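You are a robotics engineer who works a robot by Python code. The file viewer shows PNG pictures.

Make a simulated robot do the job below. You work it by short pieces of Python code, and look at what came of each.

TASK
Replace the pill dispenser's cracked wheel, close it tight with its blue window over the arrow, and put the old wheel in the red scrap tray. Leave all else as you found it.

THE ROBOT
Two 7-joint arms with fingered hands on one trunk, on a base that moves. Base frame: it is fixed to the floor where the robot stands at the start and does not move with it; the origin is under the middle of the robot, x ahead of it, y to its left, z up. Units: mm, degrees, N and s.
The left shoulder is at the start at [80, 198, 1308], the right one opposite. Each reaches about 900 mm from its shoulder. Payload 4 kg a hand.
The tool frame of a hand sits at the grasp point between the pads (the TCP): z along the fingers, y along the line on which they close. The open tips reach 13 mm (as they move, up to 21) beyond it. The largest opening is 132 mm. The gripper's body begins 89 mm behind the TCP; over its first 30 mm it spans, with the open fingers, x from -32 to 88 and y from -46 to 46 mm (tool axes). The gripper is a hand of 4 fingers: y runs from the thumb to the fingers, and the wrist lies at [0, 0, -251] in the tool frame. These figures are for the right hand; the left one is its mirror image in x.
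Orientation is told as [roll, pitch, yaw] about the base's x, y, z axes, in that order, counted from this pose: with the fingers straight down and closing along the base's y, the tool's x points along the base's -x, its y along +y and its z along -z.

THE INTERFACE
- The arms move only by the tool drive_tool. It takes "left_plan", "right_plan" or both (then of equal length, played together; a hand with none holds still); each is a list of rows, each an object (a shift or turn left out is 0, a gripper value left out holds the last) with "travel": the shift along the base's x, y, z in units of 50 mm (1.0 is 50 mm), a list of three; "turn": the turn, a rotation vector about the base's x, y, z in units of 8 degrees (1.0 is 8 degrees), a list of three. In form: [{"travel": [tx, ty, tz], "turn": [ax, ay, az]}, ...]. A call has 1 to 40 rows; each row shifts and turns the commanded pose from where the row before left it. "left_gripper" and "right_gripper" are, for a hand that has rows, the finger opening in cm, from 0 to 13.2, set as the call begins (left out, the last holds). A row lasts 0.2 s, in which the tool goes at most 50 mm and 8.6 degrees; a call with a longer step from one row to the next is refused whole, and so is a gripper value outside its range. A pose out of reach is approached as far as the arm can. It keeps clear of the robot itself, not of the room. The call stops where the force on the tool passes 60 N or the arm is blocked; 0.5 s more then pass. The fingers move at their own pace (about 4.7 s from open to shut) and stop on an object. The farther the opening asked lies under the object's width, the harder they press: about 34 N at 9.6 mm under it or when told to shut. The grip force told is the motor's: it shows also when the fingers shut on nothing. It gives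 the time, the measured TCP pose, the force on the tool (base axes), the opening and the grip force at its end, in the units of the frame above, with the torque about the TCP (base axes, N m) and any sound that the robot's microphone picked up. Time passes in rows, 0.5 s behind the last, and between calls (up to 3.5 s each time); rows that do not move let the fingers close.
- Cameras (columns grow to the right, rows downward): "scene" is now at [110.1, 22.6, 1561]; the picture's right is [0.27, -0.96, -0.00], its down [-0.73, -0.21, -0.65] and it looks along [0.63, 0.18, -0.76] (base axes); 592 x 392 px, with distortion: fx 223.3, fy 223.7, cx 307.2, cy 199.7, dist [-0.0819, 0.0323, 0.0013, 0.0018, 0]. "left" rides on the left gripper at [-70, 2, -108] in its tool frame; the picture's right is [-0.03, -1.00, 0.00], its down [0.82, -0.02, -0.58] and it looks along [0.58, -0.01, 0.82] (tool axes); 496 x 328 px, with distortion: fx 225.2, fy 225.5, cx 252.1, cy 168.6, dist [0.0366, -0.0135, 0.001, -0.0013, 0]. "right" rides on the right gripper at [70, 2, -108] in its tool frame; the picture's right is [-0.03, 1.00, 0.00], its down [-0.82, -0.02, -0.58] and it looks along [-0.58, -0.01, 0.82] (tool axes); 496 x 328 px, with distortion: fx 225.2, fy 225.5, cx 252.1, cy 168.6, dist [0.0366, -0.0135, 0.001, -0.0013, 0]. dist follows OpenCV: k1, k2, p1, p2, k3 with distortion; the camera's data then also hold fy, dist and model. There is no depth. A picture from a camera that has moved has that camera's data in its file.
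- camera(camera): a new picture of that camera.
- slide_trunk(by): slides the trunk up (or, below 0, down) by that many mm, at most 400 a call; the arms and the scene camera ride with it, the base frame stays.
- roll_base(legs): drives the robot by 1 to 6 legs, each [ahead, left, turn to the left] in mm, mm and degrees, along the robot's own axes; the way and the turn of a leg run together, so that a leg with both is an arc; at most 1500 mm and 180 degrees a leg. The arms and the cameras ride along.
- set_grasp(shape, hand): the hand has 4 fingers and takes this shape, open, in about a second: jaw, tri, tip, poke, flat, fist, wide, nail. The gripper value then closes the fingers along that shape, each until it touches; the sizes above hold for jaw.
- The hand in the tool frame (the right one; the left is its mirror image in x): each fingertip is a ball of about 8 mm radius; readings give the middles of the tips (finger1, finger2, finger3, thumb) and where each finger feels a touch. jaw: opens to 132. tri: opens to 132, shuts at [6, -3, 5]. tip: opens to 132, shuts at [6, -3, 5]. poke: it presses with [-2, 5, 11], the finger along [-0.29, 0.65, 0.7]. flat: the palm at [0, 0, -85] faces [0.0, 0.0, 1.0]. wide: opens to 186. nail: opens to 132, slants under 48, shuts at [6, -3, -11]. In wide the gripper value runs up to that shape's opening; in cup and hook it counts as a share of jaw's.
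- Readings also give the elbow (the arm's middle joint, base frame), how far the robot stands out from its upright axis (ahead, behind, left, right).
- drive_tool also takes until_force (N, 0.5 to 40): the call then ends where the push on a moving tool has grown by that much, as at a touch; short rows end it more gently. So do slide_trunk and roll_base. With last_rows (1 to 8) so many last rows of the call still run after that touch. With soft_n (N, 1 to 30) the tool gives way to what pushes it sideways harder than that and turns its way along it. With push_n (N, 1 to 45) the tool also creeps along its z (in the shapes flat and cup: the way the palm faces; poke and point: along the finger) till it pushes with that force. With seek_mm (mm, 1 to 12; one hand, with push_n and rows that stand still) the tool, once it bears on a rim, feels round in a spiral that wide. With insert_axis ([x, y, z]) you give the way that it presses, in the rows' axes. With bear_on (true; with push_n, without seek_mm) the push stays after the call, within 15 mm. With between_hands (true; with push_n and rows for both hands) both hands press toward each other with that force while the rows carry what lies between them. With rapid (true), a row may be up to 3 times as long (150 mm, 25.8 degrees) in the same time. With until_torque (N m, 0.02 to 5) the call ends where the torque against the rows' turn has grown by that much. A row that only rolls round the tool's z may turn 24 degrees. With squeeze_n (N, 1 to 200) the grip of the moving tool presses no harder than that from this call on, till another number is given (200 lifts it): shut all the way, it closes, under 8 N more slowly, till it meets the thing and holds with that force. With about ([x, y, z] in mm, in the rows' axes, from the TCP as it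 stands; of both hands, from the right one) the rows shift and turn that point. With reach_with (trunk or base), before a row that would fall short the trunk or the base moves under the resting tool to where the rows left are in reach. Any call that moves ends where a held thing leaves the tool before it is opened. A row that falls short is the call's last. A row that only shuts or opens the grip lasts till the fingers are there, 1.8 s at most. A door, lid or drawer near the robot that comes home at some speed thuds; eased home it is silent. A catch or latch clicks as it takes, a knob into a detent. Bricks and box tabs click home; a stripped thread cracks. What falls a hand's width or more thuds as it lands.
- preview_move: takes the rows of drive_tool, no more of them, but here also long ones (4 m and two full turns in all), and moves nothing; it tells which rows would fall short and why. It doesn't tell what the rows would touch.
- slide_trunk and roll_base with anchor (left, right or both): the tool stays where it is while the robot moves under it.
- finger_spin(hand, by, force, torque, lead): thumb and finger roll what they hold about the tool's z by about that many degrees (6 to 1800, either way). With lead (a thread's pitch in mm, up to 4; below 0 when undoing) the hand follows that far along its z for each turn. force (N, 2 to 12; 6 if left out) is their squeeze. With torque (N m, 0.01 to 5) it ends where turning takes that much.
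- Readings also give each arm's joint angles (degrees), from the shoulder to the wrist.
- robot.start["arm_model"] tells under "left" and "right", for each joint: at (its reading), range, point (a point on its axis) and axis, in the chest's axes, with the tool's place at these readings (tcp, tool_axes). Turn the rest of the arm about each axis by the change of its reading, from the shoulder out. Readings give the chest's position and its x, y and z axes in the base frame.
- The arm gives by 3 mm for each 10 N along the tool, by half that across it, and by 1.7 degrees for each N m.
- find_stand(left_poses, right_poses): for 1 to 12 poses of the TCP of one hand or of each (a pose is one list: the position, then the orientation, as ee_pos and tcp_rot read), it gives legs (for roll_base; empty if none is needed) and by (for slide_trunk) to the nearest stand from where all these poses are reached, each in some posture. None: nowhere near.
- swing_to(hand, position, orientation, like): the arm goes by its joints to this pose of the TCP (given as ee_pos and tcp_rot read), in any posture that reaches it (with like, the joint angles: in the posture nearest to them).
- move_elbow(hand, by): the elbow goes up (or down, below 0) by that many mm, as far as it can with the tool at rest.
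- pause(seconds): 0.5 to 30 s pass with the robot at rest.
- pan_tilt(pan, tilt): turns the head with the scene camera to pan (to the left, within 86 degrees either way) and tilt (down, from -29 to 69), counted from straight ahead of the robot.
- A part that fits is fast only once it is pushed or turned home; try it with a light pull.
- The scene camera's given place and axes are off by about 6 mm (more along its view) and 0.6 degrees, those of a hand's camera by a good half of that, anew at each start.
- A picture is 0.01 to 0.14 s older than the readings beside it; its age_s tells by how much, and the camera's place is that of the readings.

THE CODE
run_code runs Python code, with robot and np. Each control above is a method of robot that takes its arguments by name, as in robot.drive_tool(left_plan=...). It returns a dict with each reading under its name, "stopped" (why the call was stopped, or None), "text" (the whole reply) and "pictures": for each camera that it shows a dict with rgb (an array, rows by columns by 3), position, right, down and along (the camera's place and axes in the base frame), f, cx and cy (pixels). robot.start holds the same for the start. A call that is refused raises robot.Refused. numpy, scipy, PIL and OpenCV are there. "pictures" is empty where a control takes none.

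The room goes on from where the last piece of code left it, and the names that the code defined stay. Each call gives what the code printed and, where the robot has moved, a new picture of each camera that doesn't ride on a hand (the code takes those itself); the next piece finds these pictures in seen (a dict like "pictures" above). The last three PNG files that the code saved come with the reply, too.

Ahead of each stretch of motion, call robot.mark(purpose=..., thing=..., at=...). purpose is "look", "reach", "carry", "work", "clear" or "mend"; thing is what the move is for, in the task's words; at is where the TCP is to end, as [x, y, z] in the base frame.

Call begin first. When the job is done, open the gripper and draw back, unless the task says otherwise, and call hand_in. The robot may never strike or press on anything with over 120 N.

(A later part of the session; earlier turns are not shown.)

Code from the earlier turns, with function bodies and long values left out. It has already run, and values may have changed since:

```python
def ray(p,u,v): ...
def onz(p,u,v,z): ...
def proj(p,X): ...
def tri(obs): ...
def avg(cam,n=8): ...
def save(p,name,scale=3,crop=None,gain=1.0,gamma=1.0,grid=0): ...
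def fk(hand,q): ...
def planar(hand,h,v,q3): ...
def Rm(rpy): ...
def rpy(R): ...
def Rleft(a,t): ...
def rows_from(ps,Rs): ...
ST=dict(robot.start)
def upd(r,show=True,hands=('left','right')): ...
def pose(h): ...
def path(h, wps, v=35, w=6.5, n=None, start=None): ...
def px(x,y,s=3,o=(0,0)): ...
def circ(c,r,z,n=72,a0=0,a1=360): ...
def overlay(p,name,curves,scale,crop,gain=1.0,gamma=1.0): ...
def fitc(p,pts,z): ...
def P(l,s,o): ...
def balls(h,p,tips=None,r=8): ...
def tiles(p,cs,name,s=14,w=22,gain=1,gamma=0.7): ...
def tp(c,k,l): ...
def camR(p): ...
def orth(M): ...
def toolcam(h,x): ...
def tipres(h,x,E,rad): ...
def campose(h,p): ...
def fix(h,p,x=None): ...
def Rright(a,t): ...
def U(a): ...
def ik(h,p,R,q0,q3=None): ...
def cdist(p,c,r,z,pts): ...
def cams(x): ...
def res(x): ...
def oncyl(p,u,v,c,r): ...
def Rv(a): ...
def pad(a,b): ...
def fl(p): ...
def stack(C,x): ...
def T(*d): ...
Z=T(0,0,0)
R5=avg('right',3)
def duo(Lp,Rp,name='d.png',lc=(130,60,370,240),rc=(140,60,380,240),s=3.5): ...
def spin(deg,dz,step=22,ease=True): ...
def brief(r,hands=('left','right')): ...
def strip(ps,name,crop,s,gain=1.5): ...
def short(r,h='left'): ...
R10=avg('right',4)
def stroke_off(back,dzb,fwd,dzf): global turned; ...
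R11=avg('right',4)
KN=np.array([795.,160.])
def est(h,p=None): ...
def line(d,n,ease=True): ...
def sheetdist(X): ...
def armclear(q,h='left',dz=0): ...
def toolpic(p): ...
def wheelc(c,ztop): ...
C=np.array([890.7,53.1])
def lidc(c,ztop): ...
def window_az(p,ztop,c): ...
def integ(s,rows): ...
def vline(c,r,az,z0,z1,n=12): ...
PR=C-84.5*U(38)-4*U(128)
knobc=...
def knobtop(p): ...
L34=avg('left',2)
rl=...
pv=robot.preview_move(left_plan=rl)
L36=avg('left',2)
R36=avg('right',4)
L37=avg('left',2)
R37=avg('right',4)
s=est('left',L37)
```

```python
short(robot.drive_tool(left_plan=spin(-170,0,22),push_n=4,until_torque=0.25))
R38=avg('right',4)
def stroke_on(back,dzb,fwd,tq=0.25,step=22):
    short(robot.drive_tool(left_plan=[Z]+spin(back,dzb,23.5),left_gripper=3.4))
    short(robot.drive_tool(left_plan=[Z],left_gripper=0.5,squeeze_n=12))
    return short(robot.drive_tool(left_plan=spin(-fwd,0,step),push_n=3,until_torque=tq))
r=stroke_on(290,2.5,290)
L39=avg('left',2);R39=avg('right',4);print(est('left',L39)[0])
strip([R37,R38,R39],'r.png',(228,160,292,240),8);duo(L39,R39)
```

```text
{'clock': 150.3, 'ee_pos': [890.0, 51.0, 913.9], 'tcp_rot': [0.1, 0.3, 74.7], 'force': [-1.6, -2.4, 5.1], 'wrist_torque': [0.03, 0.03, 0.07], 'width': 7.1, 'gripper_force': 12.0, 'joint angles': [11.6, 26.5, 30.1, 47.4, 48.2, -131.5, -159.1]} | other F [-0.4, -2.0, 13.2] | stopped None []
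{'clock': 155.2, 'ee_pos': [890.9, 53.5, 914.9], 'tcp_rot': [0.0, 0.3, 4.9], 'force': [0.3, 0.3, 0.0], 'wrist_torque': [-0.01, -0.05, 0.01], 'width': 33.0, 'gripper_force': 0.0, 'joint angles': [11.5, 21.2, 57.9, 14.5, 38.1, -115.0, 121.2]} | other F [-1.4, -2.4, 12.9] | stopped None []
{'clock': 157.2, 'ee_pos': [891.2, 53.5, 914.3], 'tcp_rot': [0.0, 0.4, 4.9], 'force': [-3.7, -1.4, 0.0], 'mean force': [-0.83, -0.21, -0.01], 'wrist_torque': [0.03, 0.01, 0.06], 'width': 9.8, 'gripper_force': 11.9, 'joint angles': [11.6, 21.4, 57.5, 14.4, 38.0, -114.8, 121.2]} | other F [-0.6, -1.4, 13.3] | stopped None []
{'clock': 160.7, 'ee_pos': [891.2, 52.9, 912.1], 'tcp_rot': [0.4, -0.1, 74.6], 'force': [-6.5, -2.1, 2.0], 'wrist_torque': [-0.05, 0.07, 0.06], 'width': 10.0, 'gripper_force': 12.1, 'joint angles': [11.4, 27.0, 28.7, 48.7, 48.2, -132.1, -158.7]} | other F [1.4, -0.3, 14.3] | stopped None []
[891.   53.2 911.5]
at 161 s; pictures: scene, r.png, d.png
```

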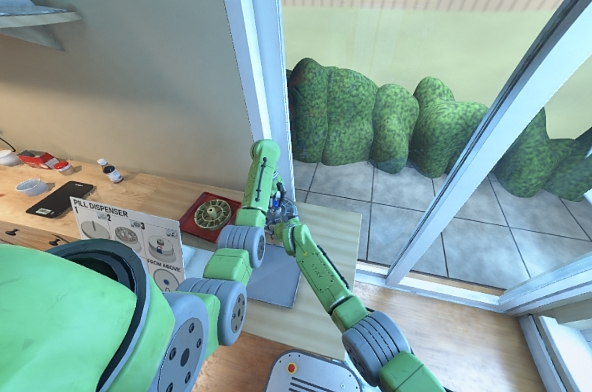

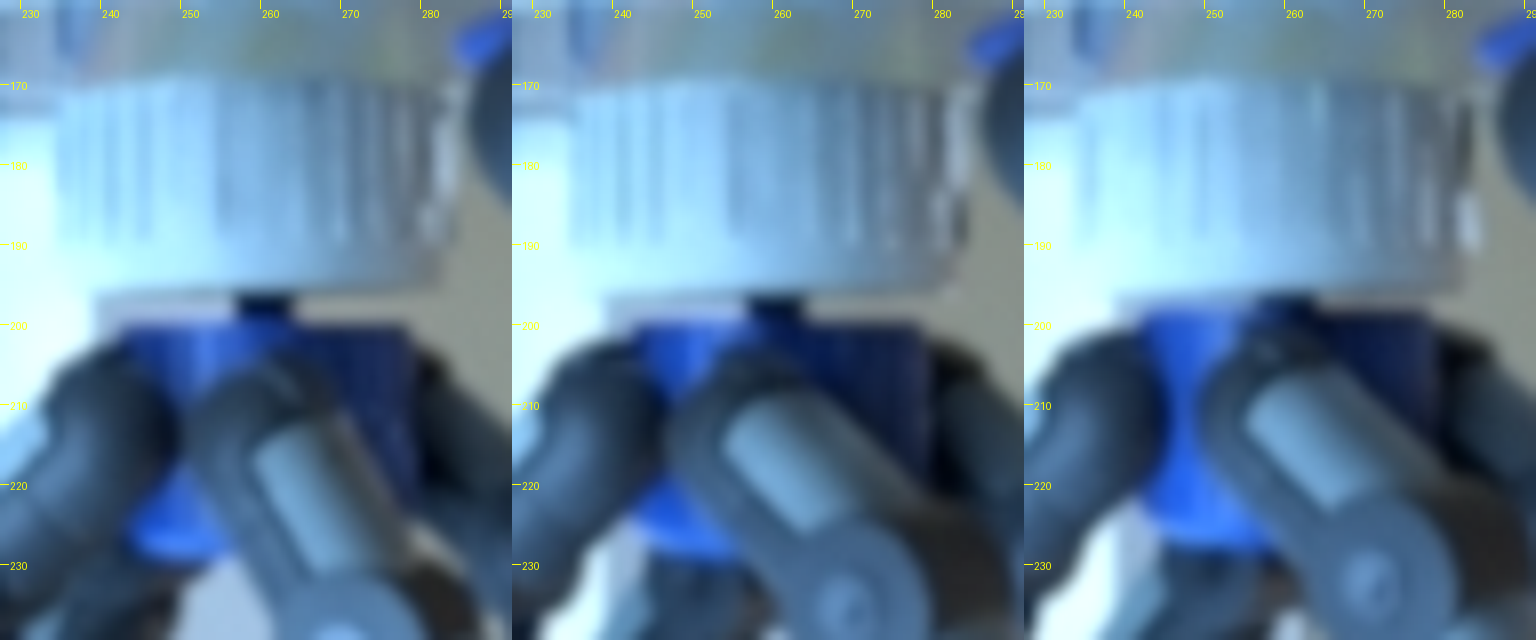

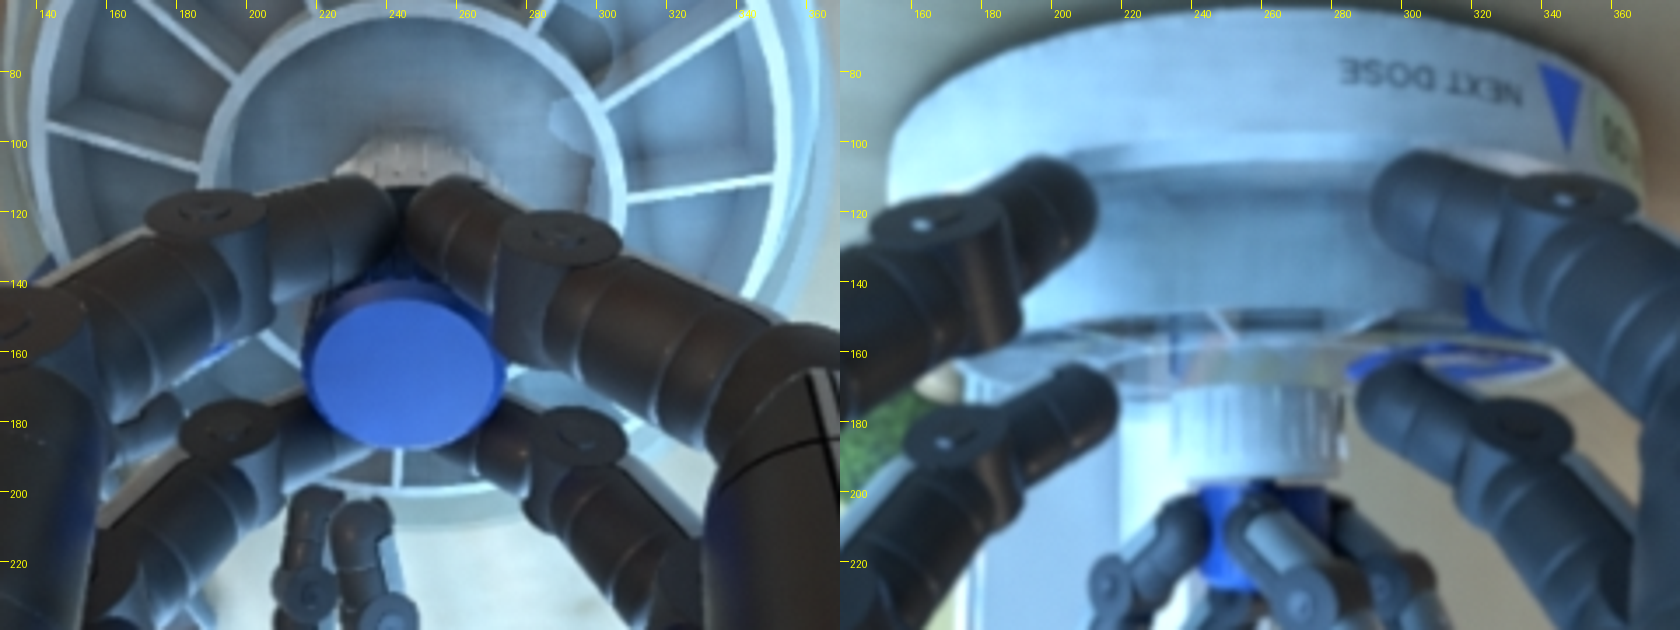

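```python
def stroke_on(back,d,fwd,tq=0.25,step=22):
    rows=spin(back,d[2],23.5)
    for w in rows: w['travel'][0]=d[0]/50/len(rows);w['travel'][1]=d[1]/50/len(rows)
    short(robot.drive_tool(left_plan=[Z]+rows,left_gripper=3.4))
    short(robot.drive_tool(left_plan=[Z],left_gripper=0.5,squeeze_n=12))
    return short(robot.drive_tool(left_plan=spin(-fwd,0,step),push_n=3,until_torque=tq))
r=stroke_on(290,(-0.7,-0.3,3),290)
L40=avg('left',2);R40=avg('right',4);print(est('left',L40)[0])
strip([R5,R39,R40],'r.png',(228,160,292,240),8);duo(L40,R40)
```

```text
{'clock': 164.8, 'ee_pos': [892.5, 51.9, 912.6], 'tcp_rot': [0.2, 0.5, 5.2], 'force': [0.2, -0.6, 0.0], 'wrist_torque': [-0.02, 0.02, -0.01], 'width': 32.8, 'gripper_force': 0.0, 'joint angles': [11.4, 21.8, 58.2, 13.4, 37.8, -114.9, 121.5]} | other F [-0.3, -3.3, 13.7] | stopped None []
{'clock': 166.1, 'ee_pos': [890.9, 53.7, 912.1], 'tcp_rot': [0.2, 0.5, 4.8], 'force': [-0.8, -1.5, 0.7], 'mean force': [0.28, -0.5, 0.07], 'wrist_torque': [-0.02, 0.01, 0.02], 'width': 8.8, 'gripper_force': 8.5, 'joint angles': [11.4, 21.5, 58.3, 13.5, 37.9, -114.9, 121.3]} | other F [-1.6, -3.3, 13.7] | stopped None []
{'clock': 169.5, 'ee_pos': [891.5, 53.0, 909.4], 'tcp_rot': [0.2, 0.2, 74.7], 'force': [-4.7, -1.7, 2.4], 'wrist_torque': [-0.09, 0.05, 0.02], 'width': 8.0, 'gripper_force': 11.0, 'joint angles': [11.6, 26.9, 29.4, 48.2, 48.6, -132.4, -158.5]} | other F [0.9, -1.0, 13.5] | stopped None []
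[892.   53.2 909.2]
at 170 s; pictures: scene, r.png, d.png
```

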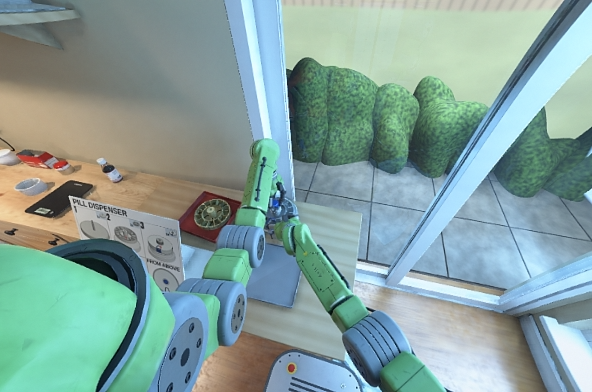

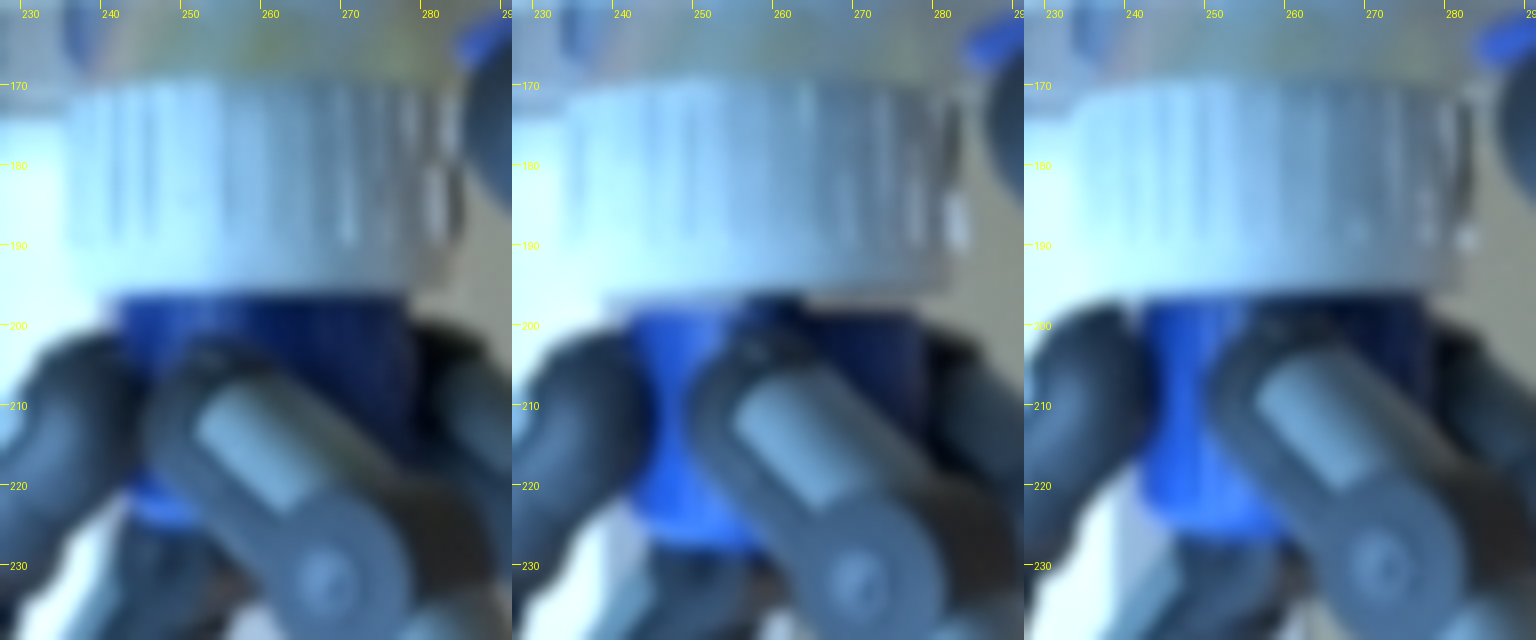

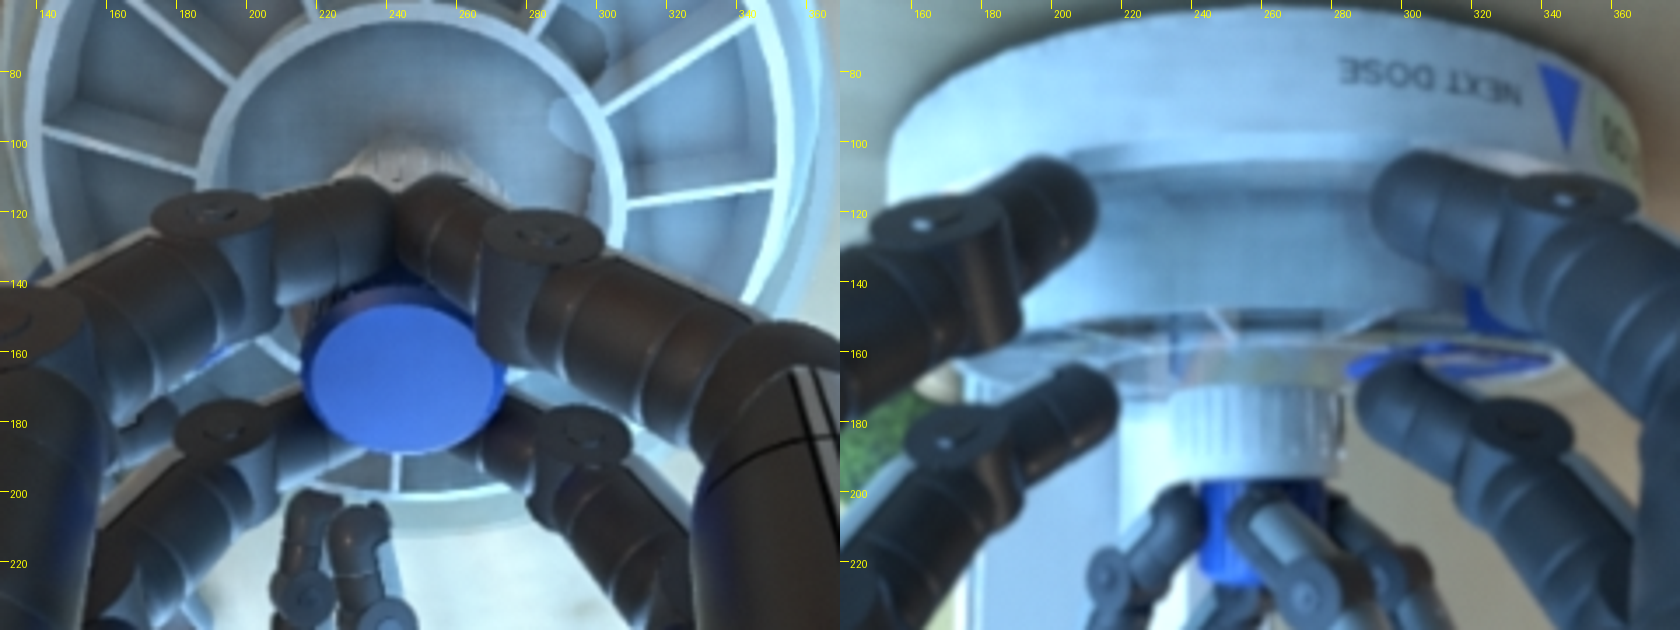

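```python
def regrip(back,d):
    rows=spin(back,d[2],23.5)
    for w in rows: w['travel'][0]=d[0]/50/len(rows);w['travel'][1]=d[1]/50/len(rows)
    short(robot.drive_tool(left_plan=[Z]+rows,left_gripper=3.4))
    short(robot.drive_tool(left_plan=[Z],left_gripper=0.6,squeeze_n=14))
regrip(290,(-0.7,-0.2,5.5))
r=brief(robot.drive_tool(left_plan=spin(-290,-1.0,18),until_torque=0.22))
L41=avg('left',2);R41=avg('right',4);print(est('left',L41)[0])
strip([R5,R40,R41],'r.png',(228,160,292,240),8);duo(L41,R41)
```

```text
{'clock': 173.6, 'ee_pos': [890.7, 52.8, 914.5], 'tcp_rot': [0.1, 0.1, 5.3], 'force': [0.4, 0.0, 0.2], 'wrist_torque': [-0.03, 0.01, 0.03], 'width': 34.6, 'gripper_force': 0.1, 'joint angles': [11.5, 21.4, 60.1, 11.8, 37.9, -114.5, 121.5]} | other F [-1.5, -1.3, 16.0] | stopped None []
{'clock': 174.9, 'ee_pos': [890.5, 52.9, 914.0], 'tcp_rot': [-0.1, 0.3, 5.0], 'force': [-1.5, 0.3, 0.2], 'mean force': [-1.02, 0.18, -0.1], 'wrist_torque': [-0.07, 0.04, -0.02], 'width': 11.1, 'gripper_force': 14.0, 'joint angles': [11.5, 21.5, 59.9, 11.8, 37.9, -114.5, 121.2]} | other F [-1.0, -0.2, 15.1] | stopped None []
clock: 178.9
left_ee_pos: [889.4, 50.8, 911.7]
left_tcp_rot: [0.4, 0.2, 105.8]
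left_force: [-3.7, -3.3, -0.2]
left_wrist_torque: [0.0, 0.02, -0.21]
left_width: 7.2
left_gripper_force: 8.8
left_fingertips: [[-17.4, 10.0, 4.6], [17.5, 6.8, 3.2], [18.2, -5.7, 2.5], [-20.8, -6.9, 3.2]]
left_touch: [[-14.4, 6.8, 5.4], [14.2, 5.0, 1.7], [14.3, -4.8, 6.3], [-16.3, -6.0, 2.3]]
left_joint angles: [11.5, 24.8, 35.1, 44.0, 48.3, -131.6, -127.7]
right_ee_pos: [830.1, -2.4, 874.4]
right_tcp_rot: [-0.2, -46.2, 38.1]
right_force: [0.4, 0.0, 13.5]
right_still pressing with: 14
right_wrist_torque: [0.17, -0.21, -0.13]
right_width: 39.5
right_gripper_force: 0.0
right_fingertips: [[18.1, 26.9, 4.6], [-17.3, 27.8, 5.4], [-18.3, -28.8, 4.9], [17.2, -27.7, 5.2]]
right_touch: [-, [-13.7, 28.1, 15.2], [-14.0, -26.6, 14.8], -]
right_joint angles: [-46.2, 0.9, 56.5, 29.3, 158.1, 47.8, 90.4]
stopped in row 18 (left hand): the torque grew by the amount asked; the commanded pose is now the measured one
stopped: stopped in row 18 (left hand): the torque grew by the amount asked; the commanded pose is now the measured one 
--
[889.7  51.2 911.3]
at 179 s; pictures: scene, r.png, d.png
```

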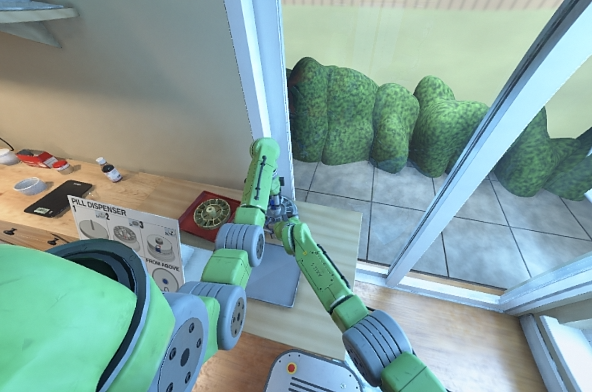

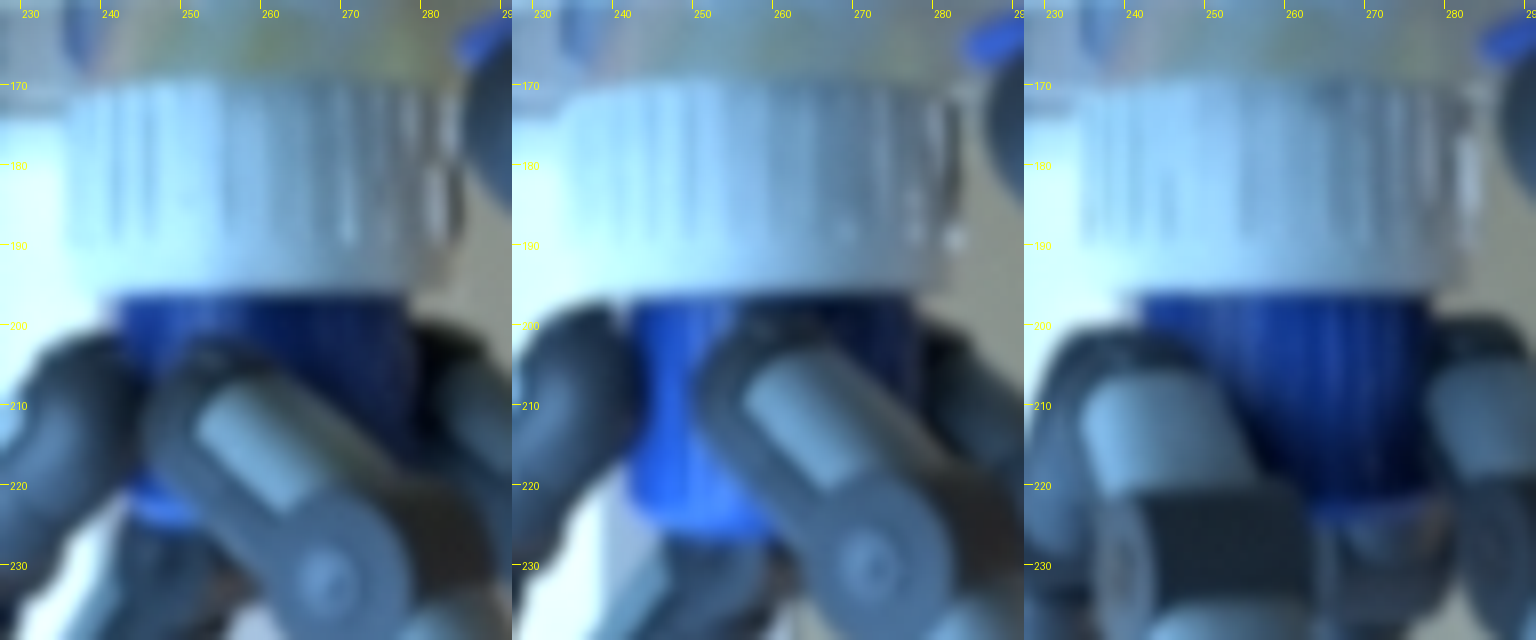

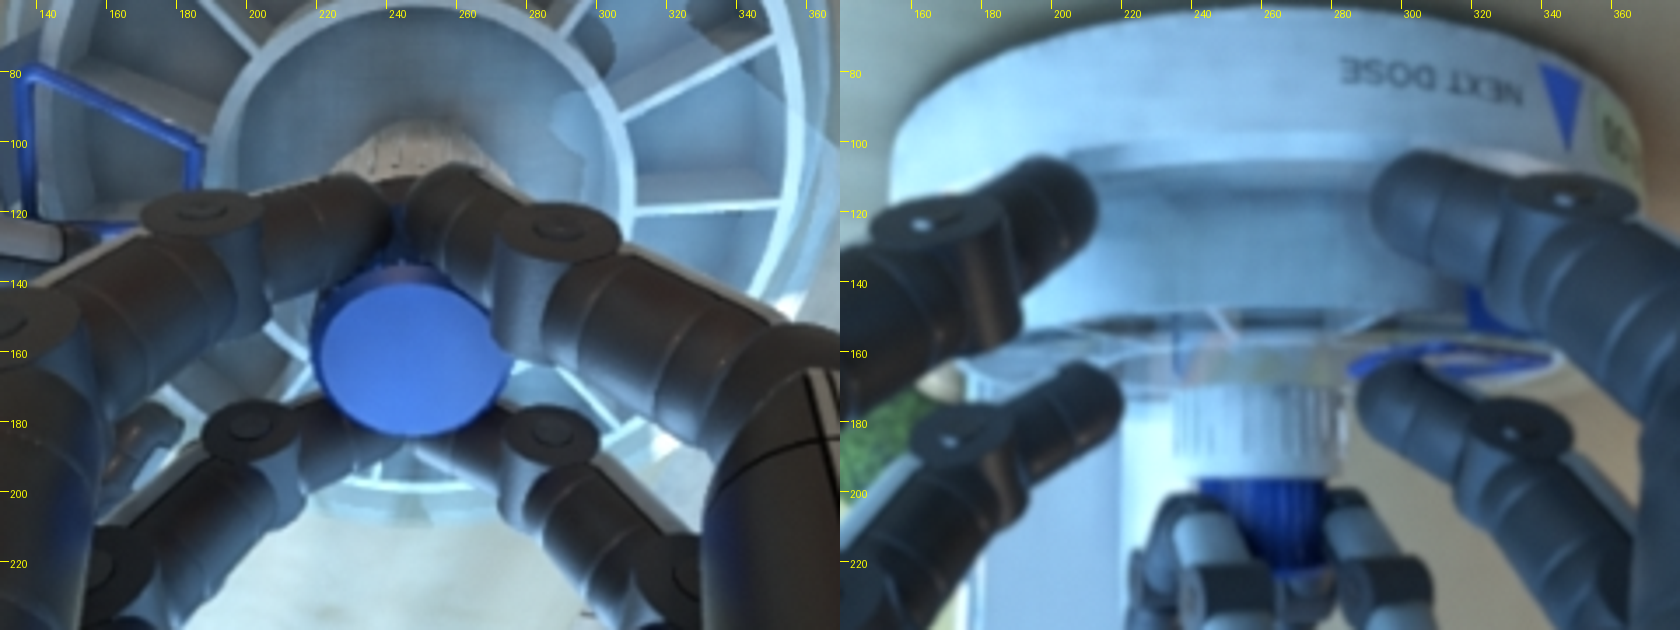

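```python
r=brief(robot.drive_tool(left_plan=spin(-26,-0.1,2,ease=False),until_torque=0.6))
L42=avg('left',2);R42=avg('right',4);print(est('left',L42)[0])
strip([R5,R41,R42],'r.png',(228,160,292,240),8);duo(L42,R42)
```

```text
clock: 182.7
left_ee_pos: [889.4, 50.7, 911.8]
left_tcp_rot: [0.1, 0.5, 80.4]
left_force: [-5.8, -4.7, 1.6]
left_wrist_torque: [-0.04, 0.07, 0.4]
left_width: 5.4
left_gripper_force: 1.4
left_fingertips: [[-18.2, 13.6, 6.6], [18.4, 3.6, 3.1], [18.7, -10.0, 5.1], [-21.7, -4.7, 2.3]]
left_touch: [[-13.3, 11.8, 5.9], [13.5, 4.3, 3.8], [14.1, -6.3, 5.0], [-15.9, -3.1, 2.1]]
left_joint angles: [11.5, 25.7, 32.1, 47.1, 49.3, -132.8, -152.3]
right_ee_pos: [830.0, -2.1, 874.1]
right_tcp_rot: [0.0, -46.3, 38.3]
right_force: [0.4, 0.6, 14.6]
right_still pressing with: 14
right_wrist_torque: [0.18, -0.19, 0.04]
right_width: 40.3
right_gripper_force: 0.0
right_fingertips: [[18.1, 26.9, 4.6], [-17.3, 27.8, 5.4], [-18.3, -28.8, 4.9], [17.2, -27.7, 5.2]]
right_touch: [-, [-13.5, 28.0, 13.5], [-14.4, -28.6, 14.3], -]
right_joint angles: [-46.2, 1.1, 56.3, 29.2, 158.4, 47.6, 90.1]
stopped: None 
--
[890.   51.  911.2]
at 183 s; pictures: scene, r.png, d.png
```

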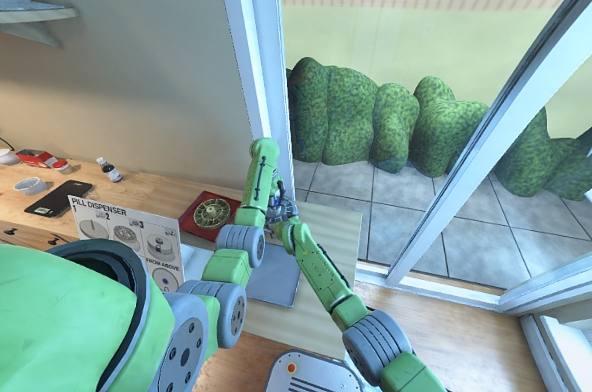

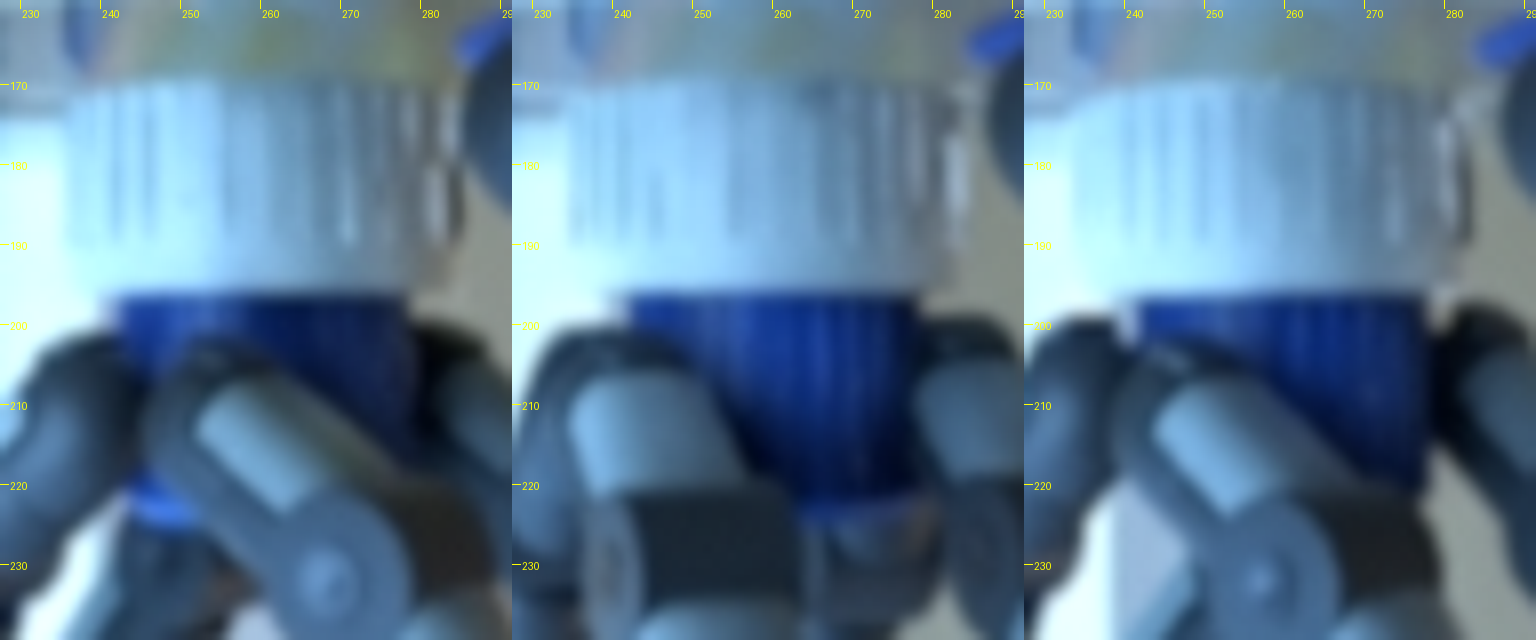

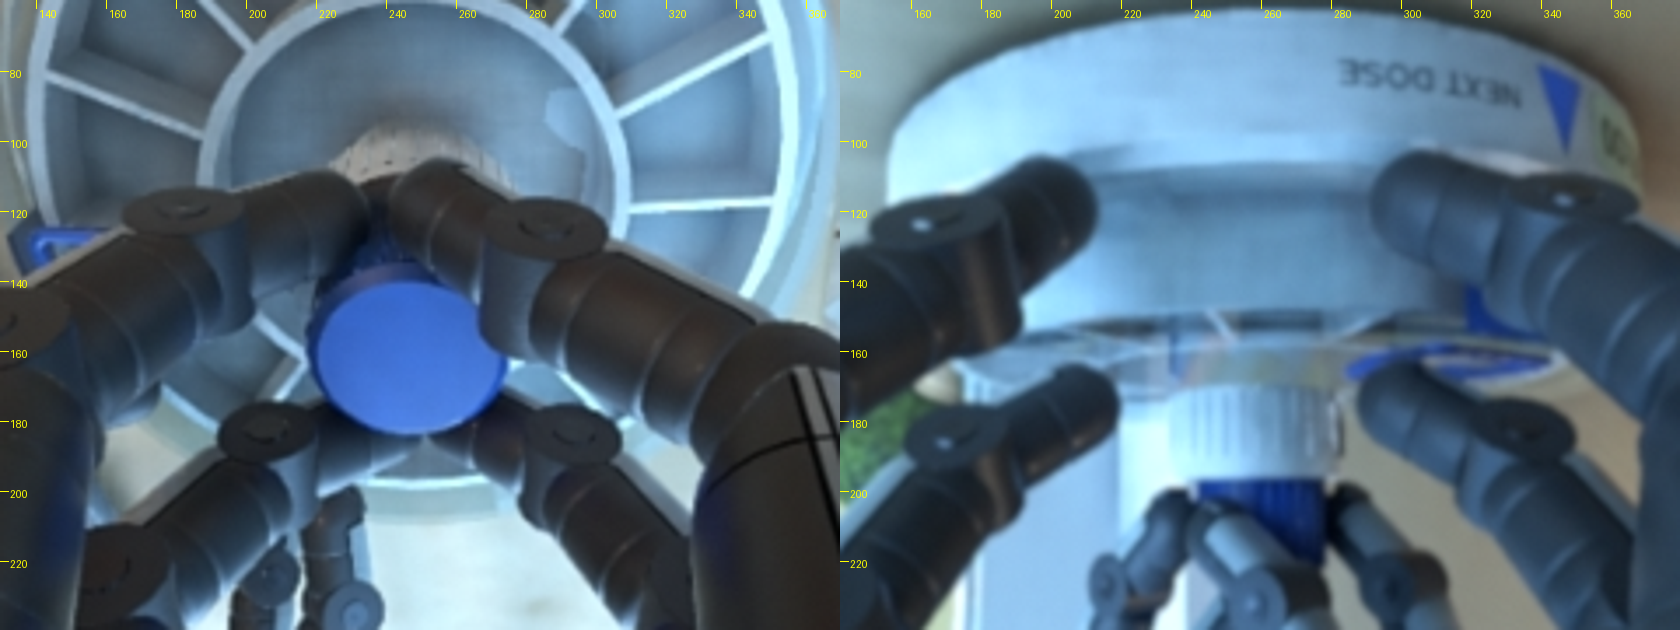

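```python
s=est('left',L42);sr=est('right',R42)
robot.mark(purpose='clear',thing="pill dispenser",at=[770,60,1000])
short(robot.drive_tool(left_plan=[Z],left_gripper=4.0))
s=est('left');sr=est('right')
rl=path('left',[(s[0]+[0,0,45],None),(np.r_[850,62,995],Rv(-60)),(np.r_[770,60,1000],Rv(0))],v=25,w=7,start=s)
rr=path('right',[(sr[0]+[0,0,26],None),(np.r_[775,-75,935],Rright(38,42)),(np.r_[725,-150,975],Rright(38,35))],n=len(rl),start=sr)
pv=robot.preview_move(left_plan=rl,right_plan=rr);print(len(rl),pv['text'][:300])
if 'every row' in pv['text']:
    brief(robot.drive_tool(left_plan=rl,right_plan=rr,left_gripper=10,right_gripper=10))
    L43=avg('left',4);R43=avg('right',4);S43=avg('scene',6)
    save(L43,'l.png',2.5);save(R43,'r.png',2.5,gain=1.5);save(S43,'s.png',4,(40,150,380,330))
```

```text
{'clock': 185.2, 'ee_pos': [888.5, 51.5, 910.5], 'tcp_rot': [0.2, 0.1, 80.3], 'force': [-0.7, 0.2, -0.6], 'mean force': [-0.71, -0.43, -0.18], 'wrist_torque': [-0.01, -0.01, 0.0], 'width': 40.7, 'gripper_force': 0.1, 'joint angles': [11.4, 25.3, 32.2, 47.4, 49.0, -133.0, -152.4]} | other F [-2.0, -1.1, 15.7] | stopped None []
18 every row is in reach
left fingertips at the last pose, as now bent (base frame): [[753.0, 33.0, 996.0], [789.0, 33.0, 996.0], [789.0, 89.0, 996.0], [753.0, 89.0, 996.0]]
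right fingertips at the last pose, as now bent (base frame): [[698.0, -137.0, 950.0], [721.0, -118.0, 970.0], [756.0, -161.0, 969
clock: 189.9
left_ee_pos: [770.7, 62.5, 999.5]
left_tcp_rot: [0.0, 0.1, 179.9]
left_force: [0.4, 0.8, -1.0]
left_wrist_torque: [0.01, 0.02, 0.01]
left_width: 97.6
left_gripper_force: 0.0
left_fingertips: [[-17.0, 57.9, 6.5], [18.3, 56.7, 5.7], [17.5, -57.6, 5.0], [-17.7, -58.2, 5.5]]
left_joint angles: [15.9, -14.9, 92.8, 35.7, 61.7, -149.8, -44.5]
right_ee_pos: [725.5, -151.3, 964.9]
right_tcp_rot: [0.1, -33.8, 38.2]
right_force: [-0.6, 0.1, 0.6]
right_wrist_torque: [0.06, -0.01, 0.01]
right_width: 101.3
right_gripper_force: 0.0
right_fingertips: [[18.1, 58.7, 6.5], [-17.9, 58.1, 5.1], [-17.7, -58.2, 4.7], [18.0, -57.6, 4.7]]
right_joint angles: [-40.4, -41.6, 84.5, 67.5, 151.5, 91.4, 65.3]
stopped: None 
--
at 190 s; pictures: scene, l.png, r.png, s.png
```

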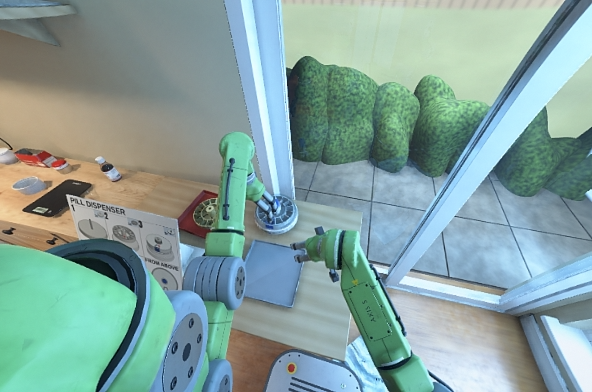

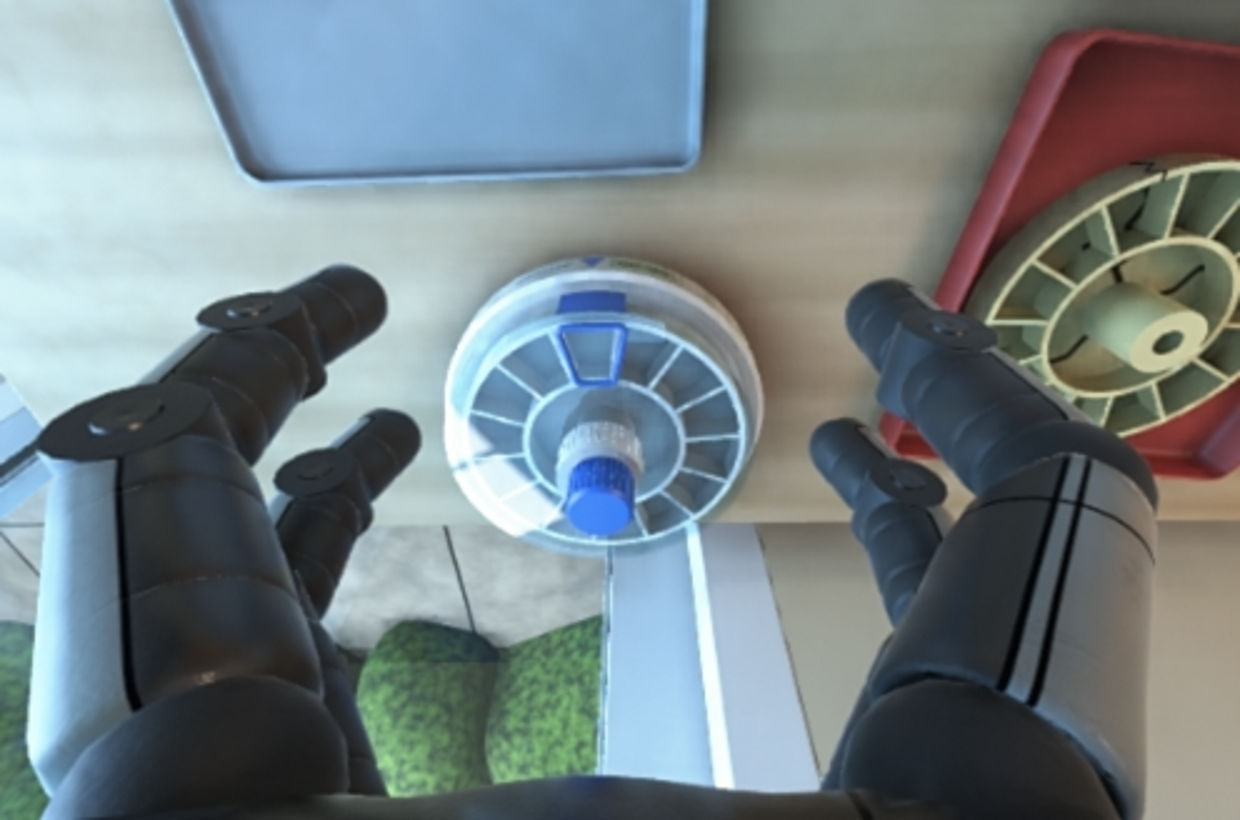

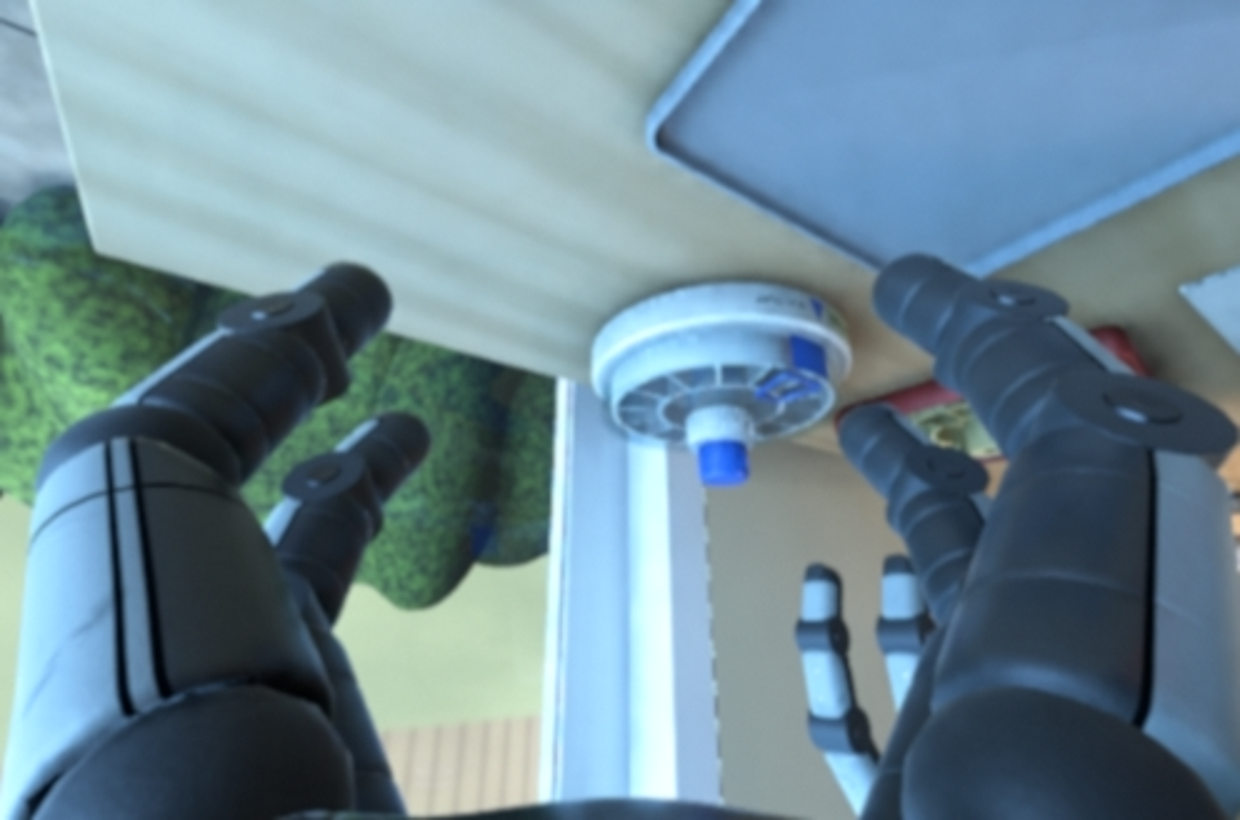

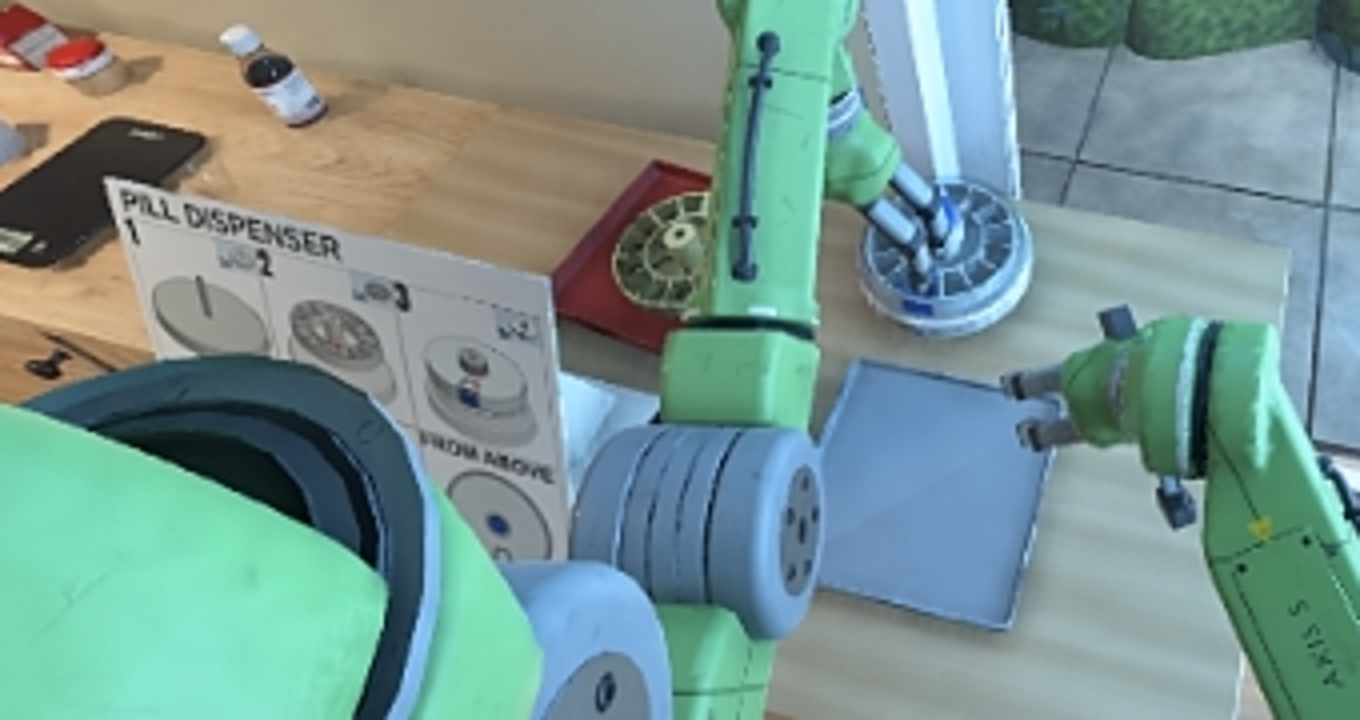

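```python
L43c=fix('left',L43)
Cf=onz(L43c,*px(600,511,2.5),917.5)[:2];print('axis',Cf)
Cf=fitc(L43c,P([(444,425),(764,410),(470,505),(745,480),(470,335),(735,325),(600,268)],2.5,(0,0)),843.8)[0];print(Cf);Cf=Cf[:2]
def az(X): return round(np.degrees(np.arctan2(X[1]-Cf[1],X[0]-Cf[0]))%360,1)
print('arrow',az(onz(L43c,*px(592,261,2.5),831)),'window',window_az(L43c,874,Cf))
print('sheet corner',proj(S43,[636.6,218.6,1083.5]),px(551,277,4,(40,150)))
save(L43,'l.png',9,(170,92,315,228))
```

```text
axis [888.8  53.5]
[899.5  51.8  96.3]
arrow 182.9 window (np.float64(181.71), np.float64(15.8), 70)
sheet corner [[176.9 218.2]] (177.25, 218.75)
at 190 s; pictures: l.png
```

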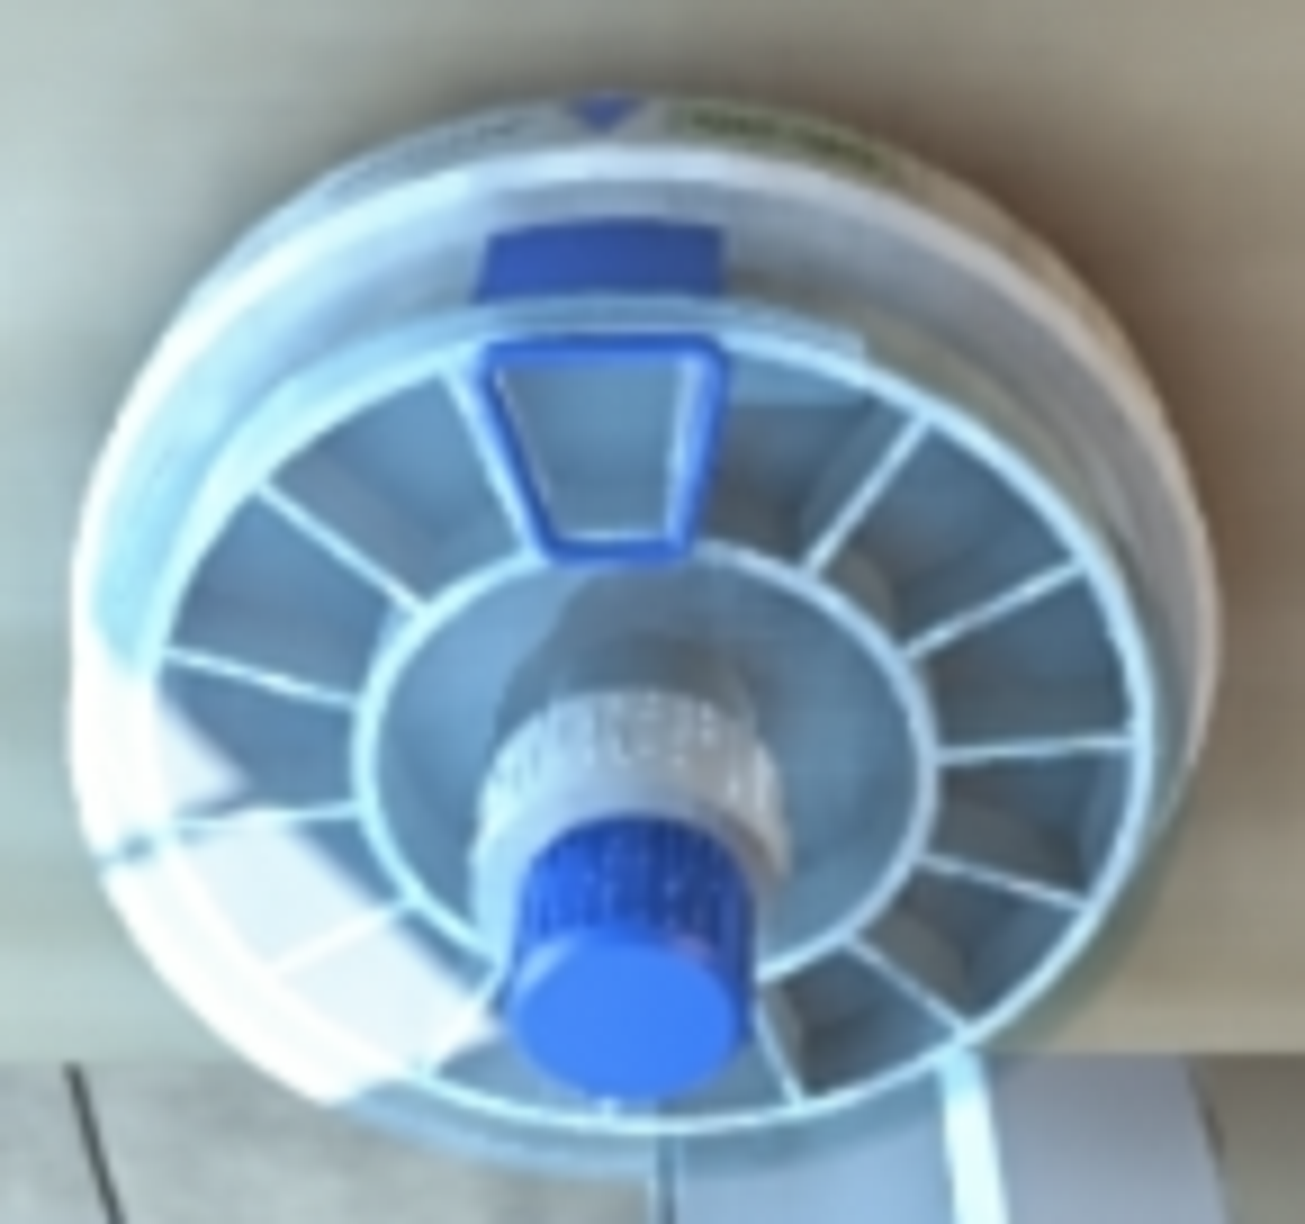

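Request:
hand_in()

```text
Handed in.
```

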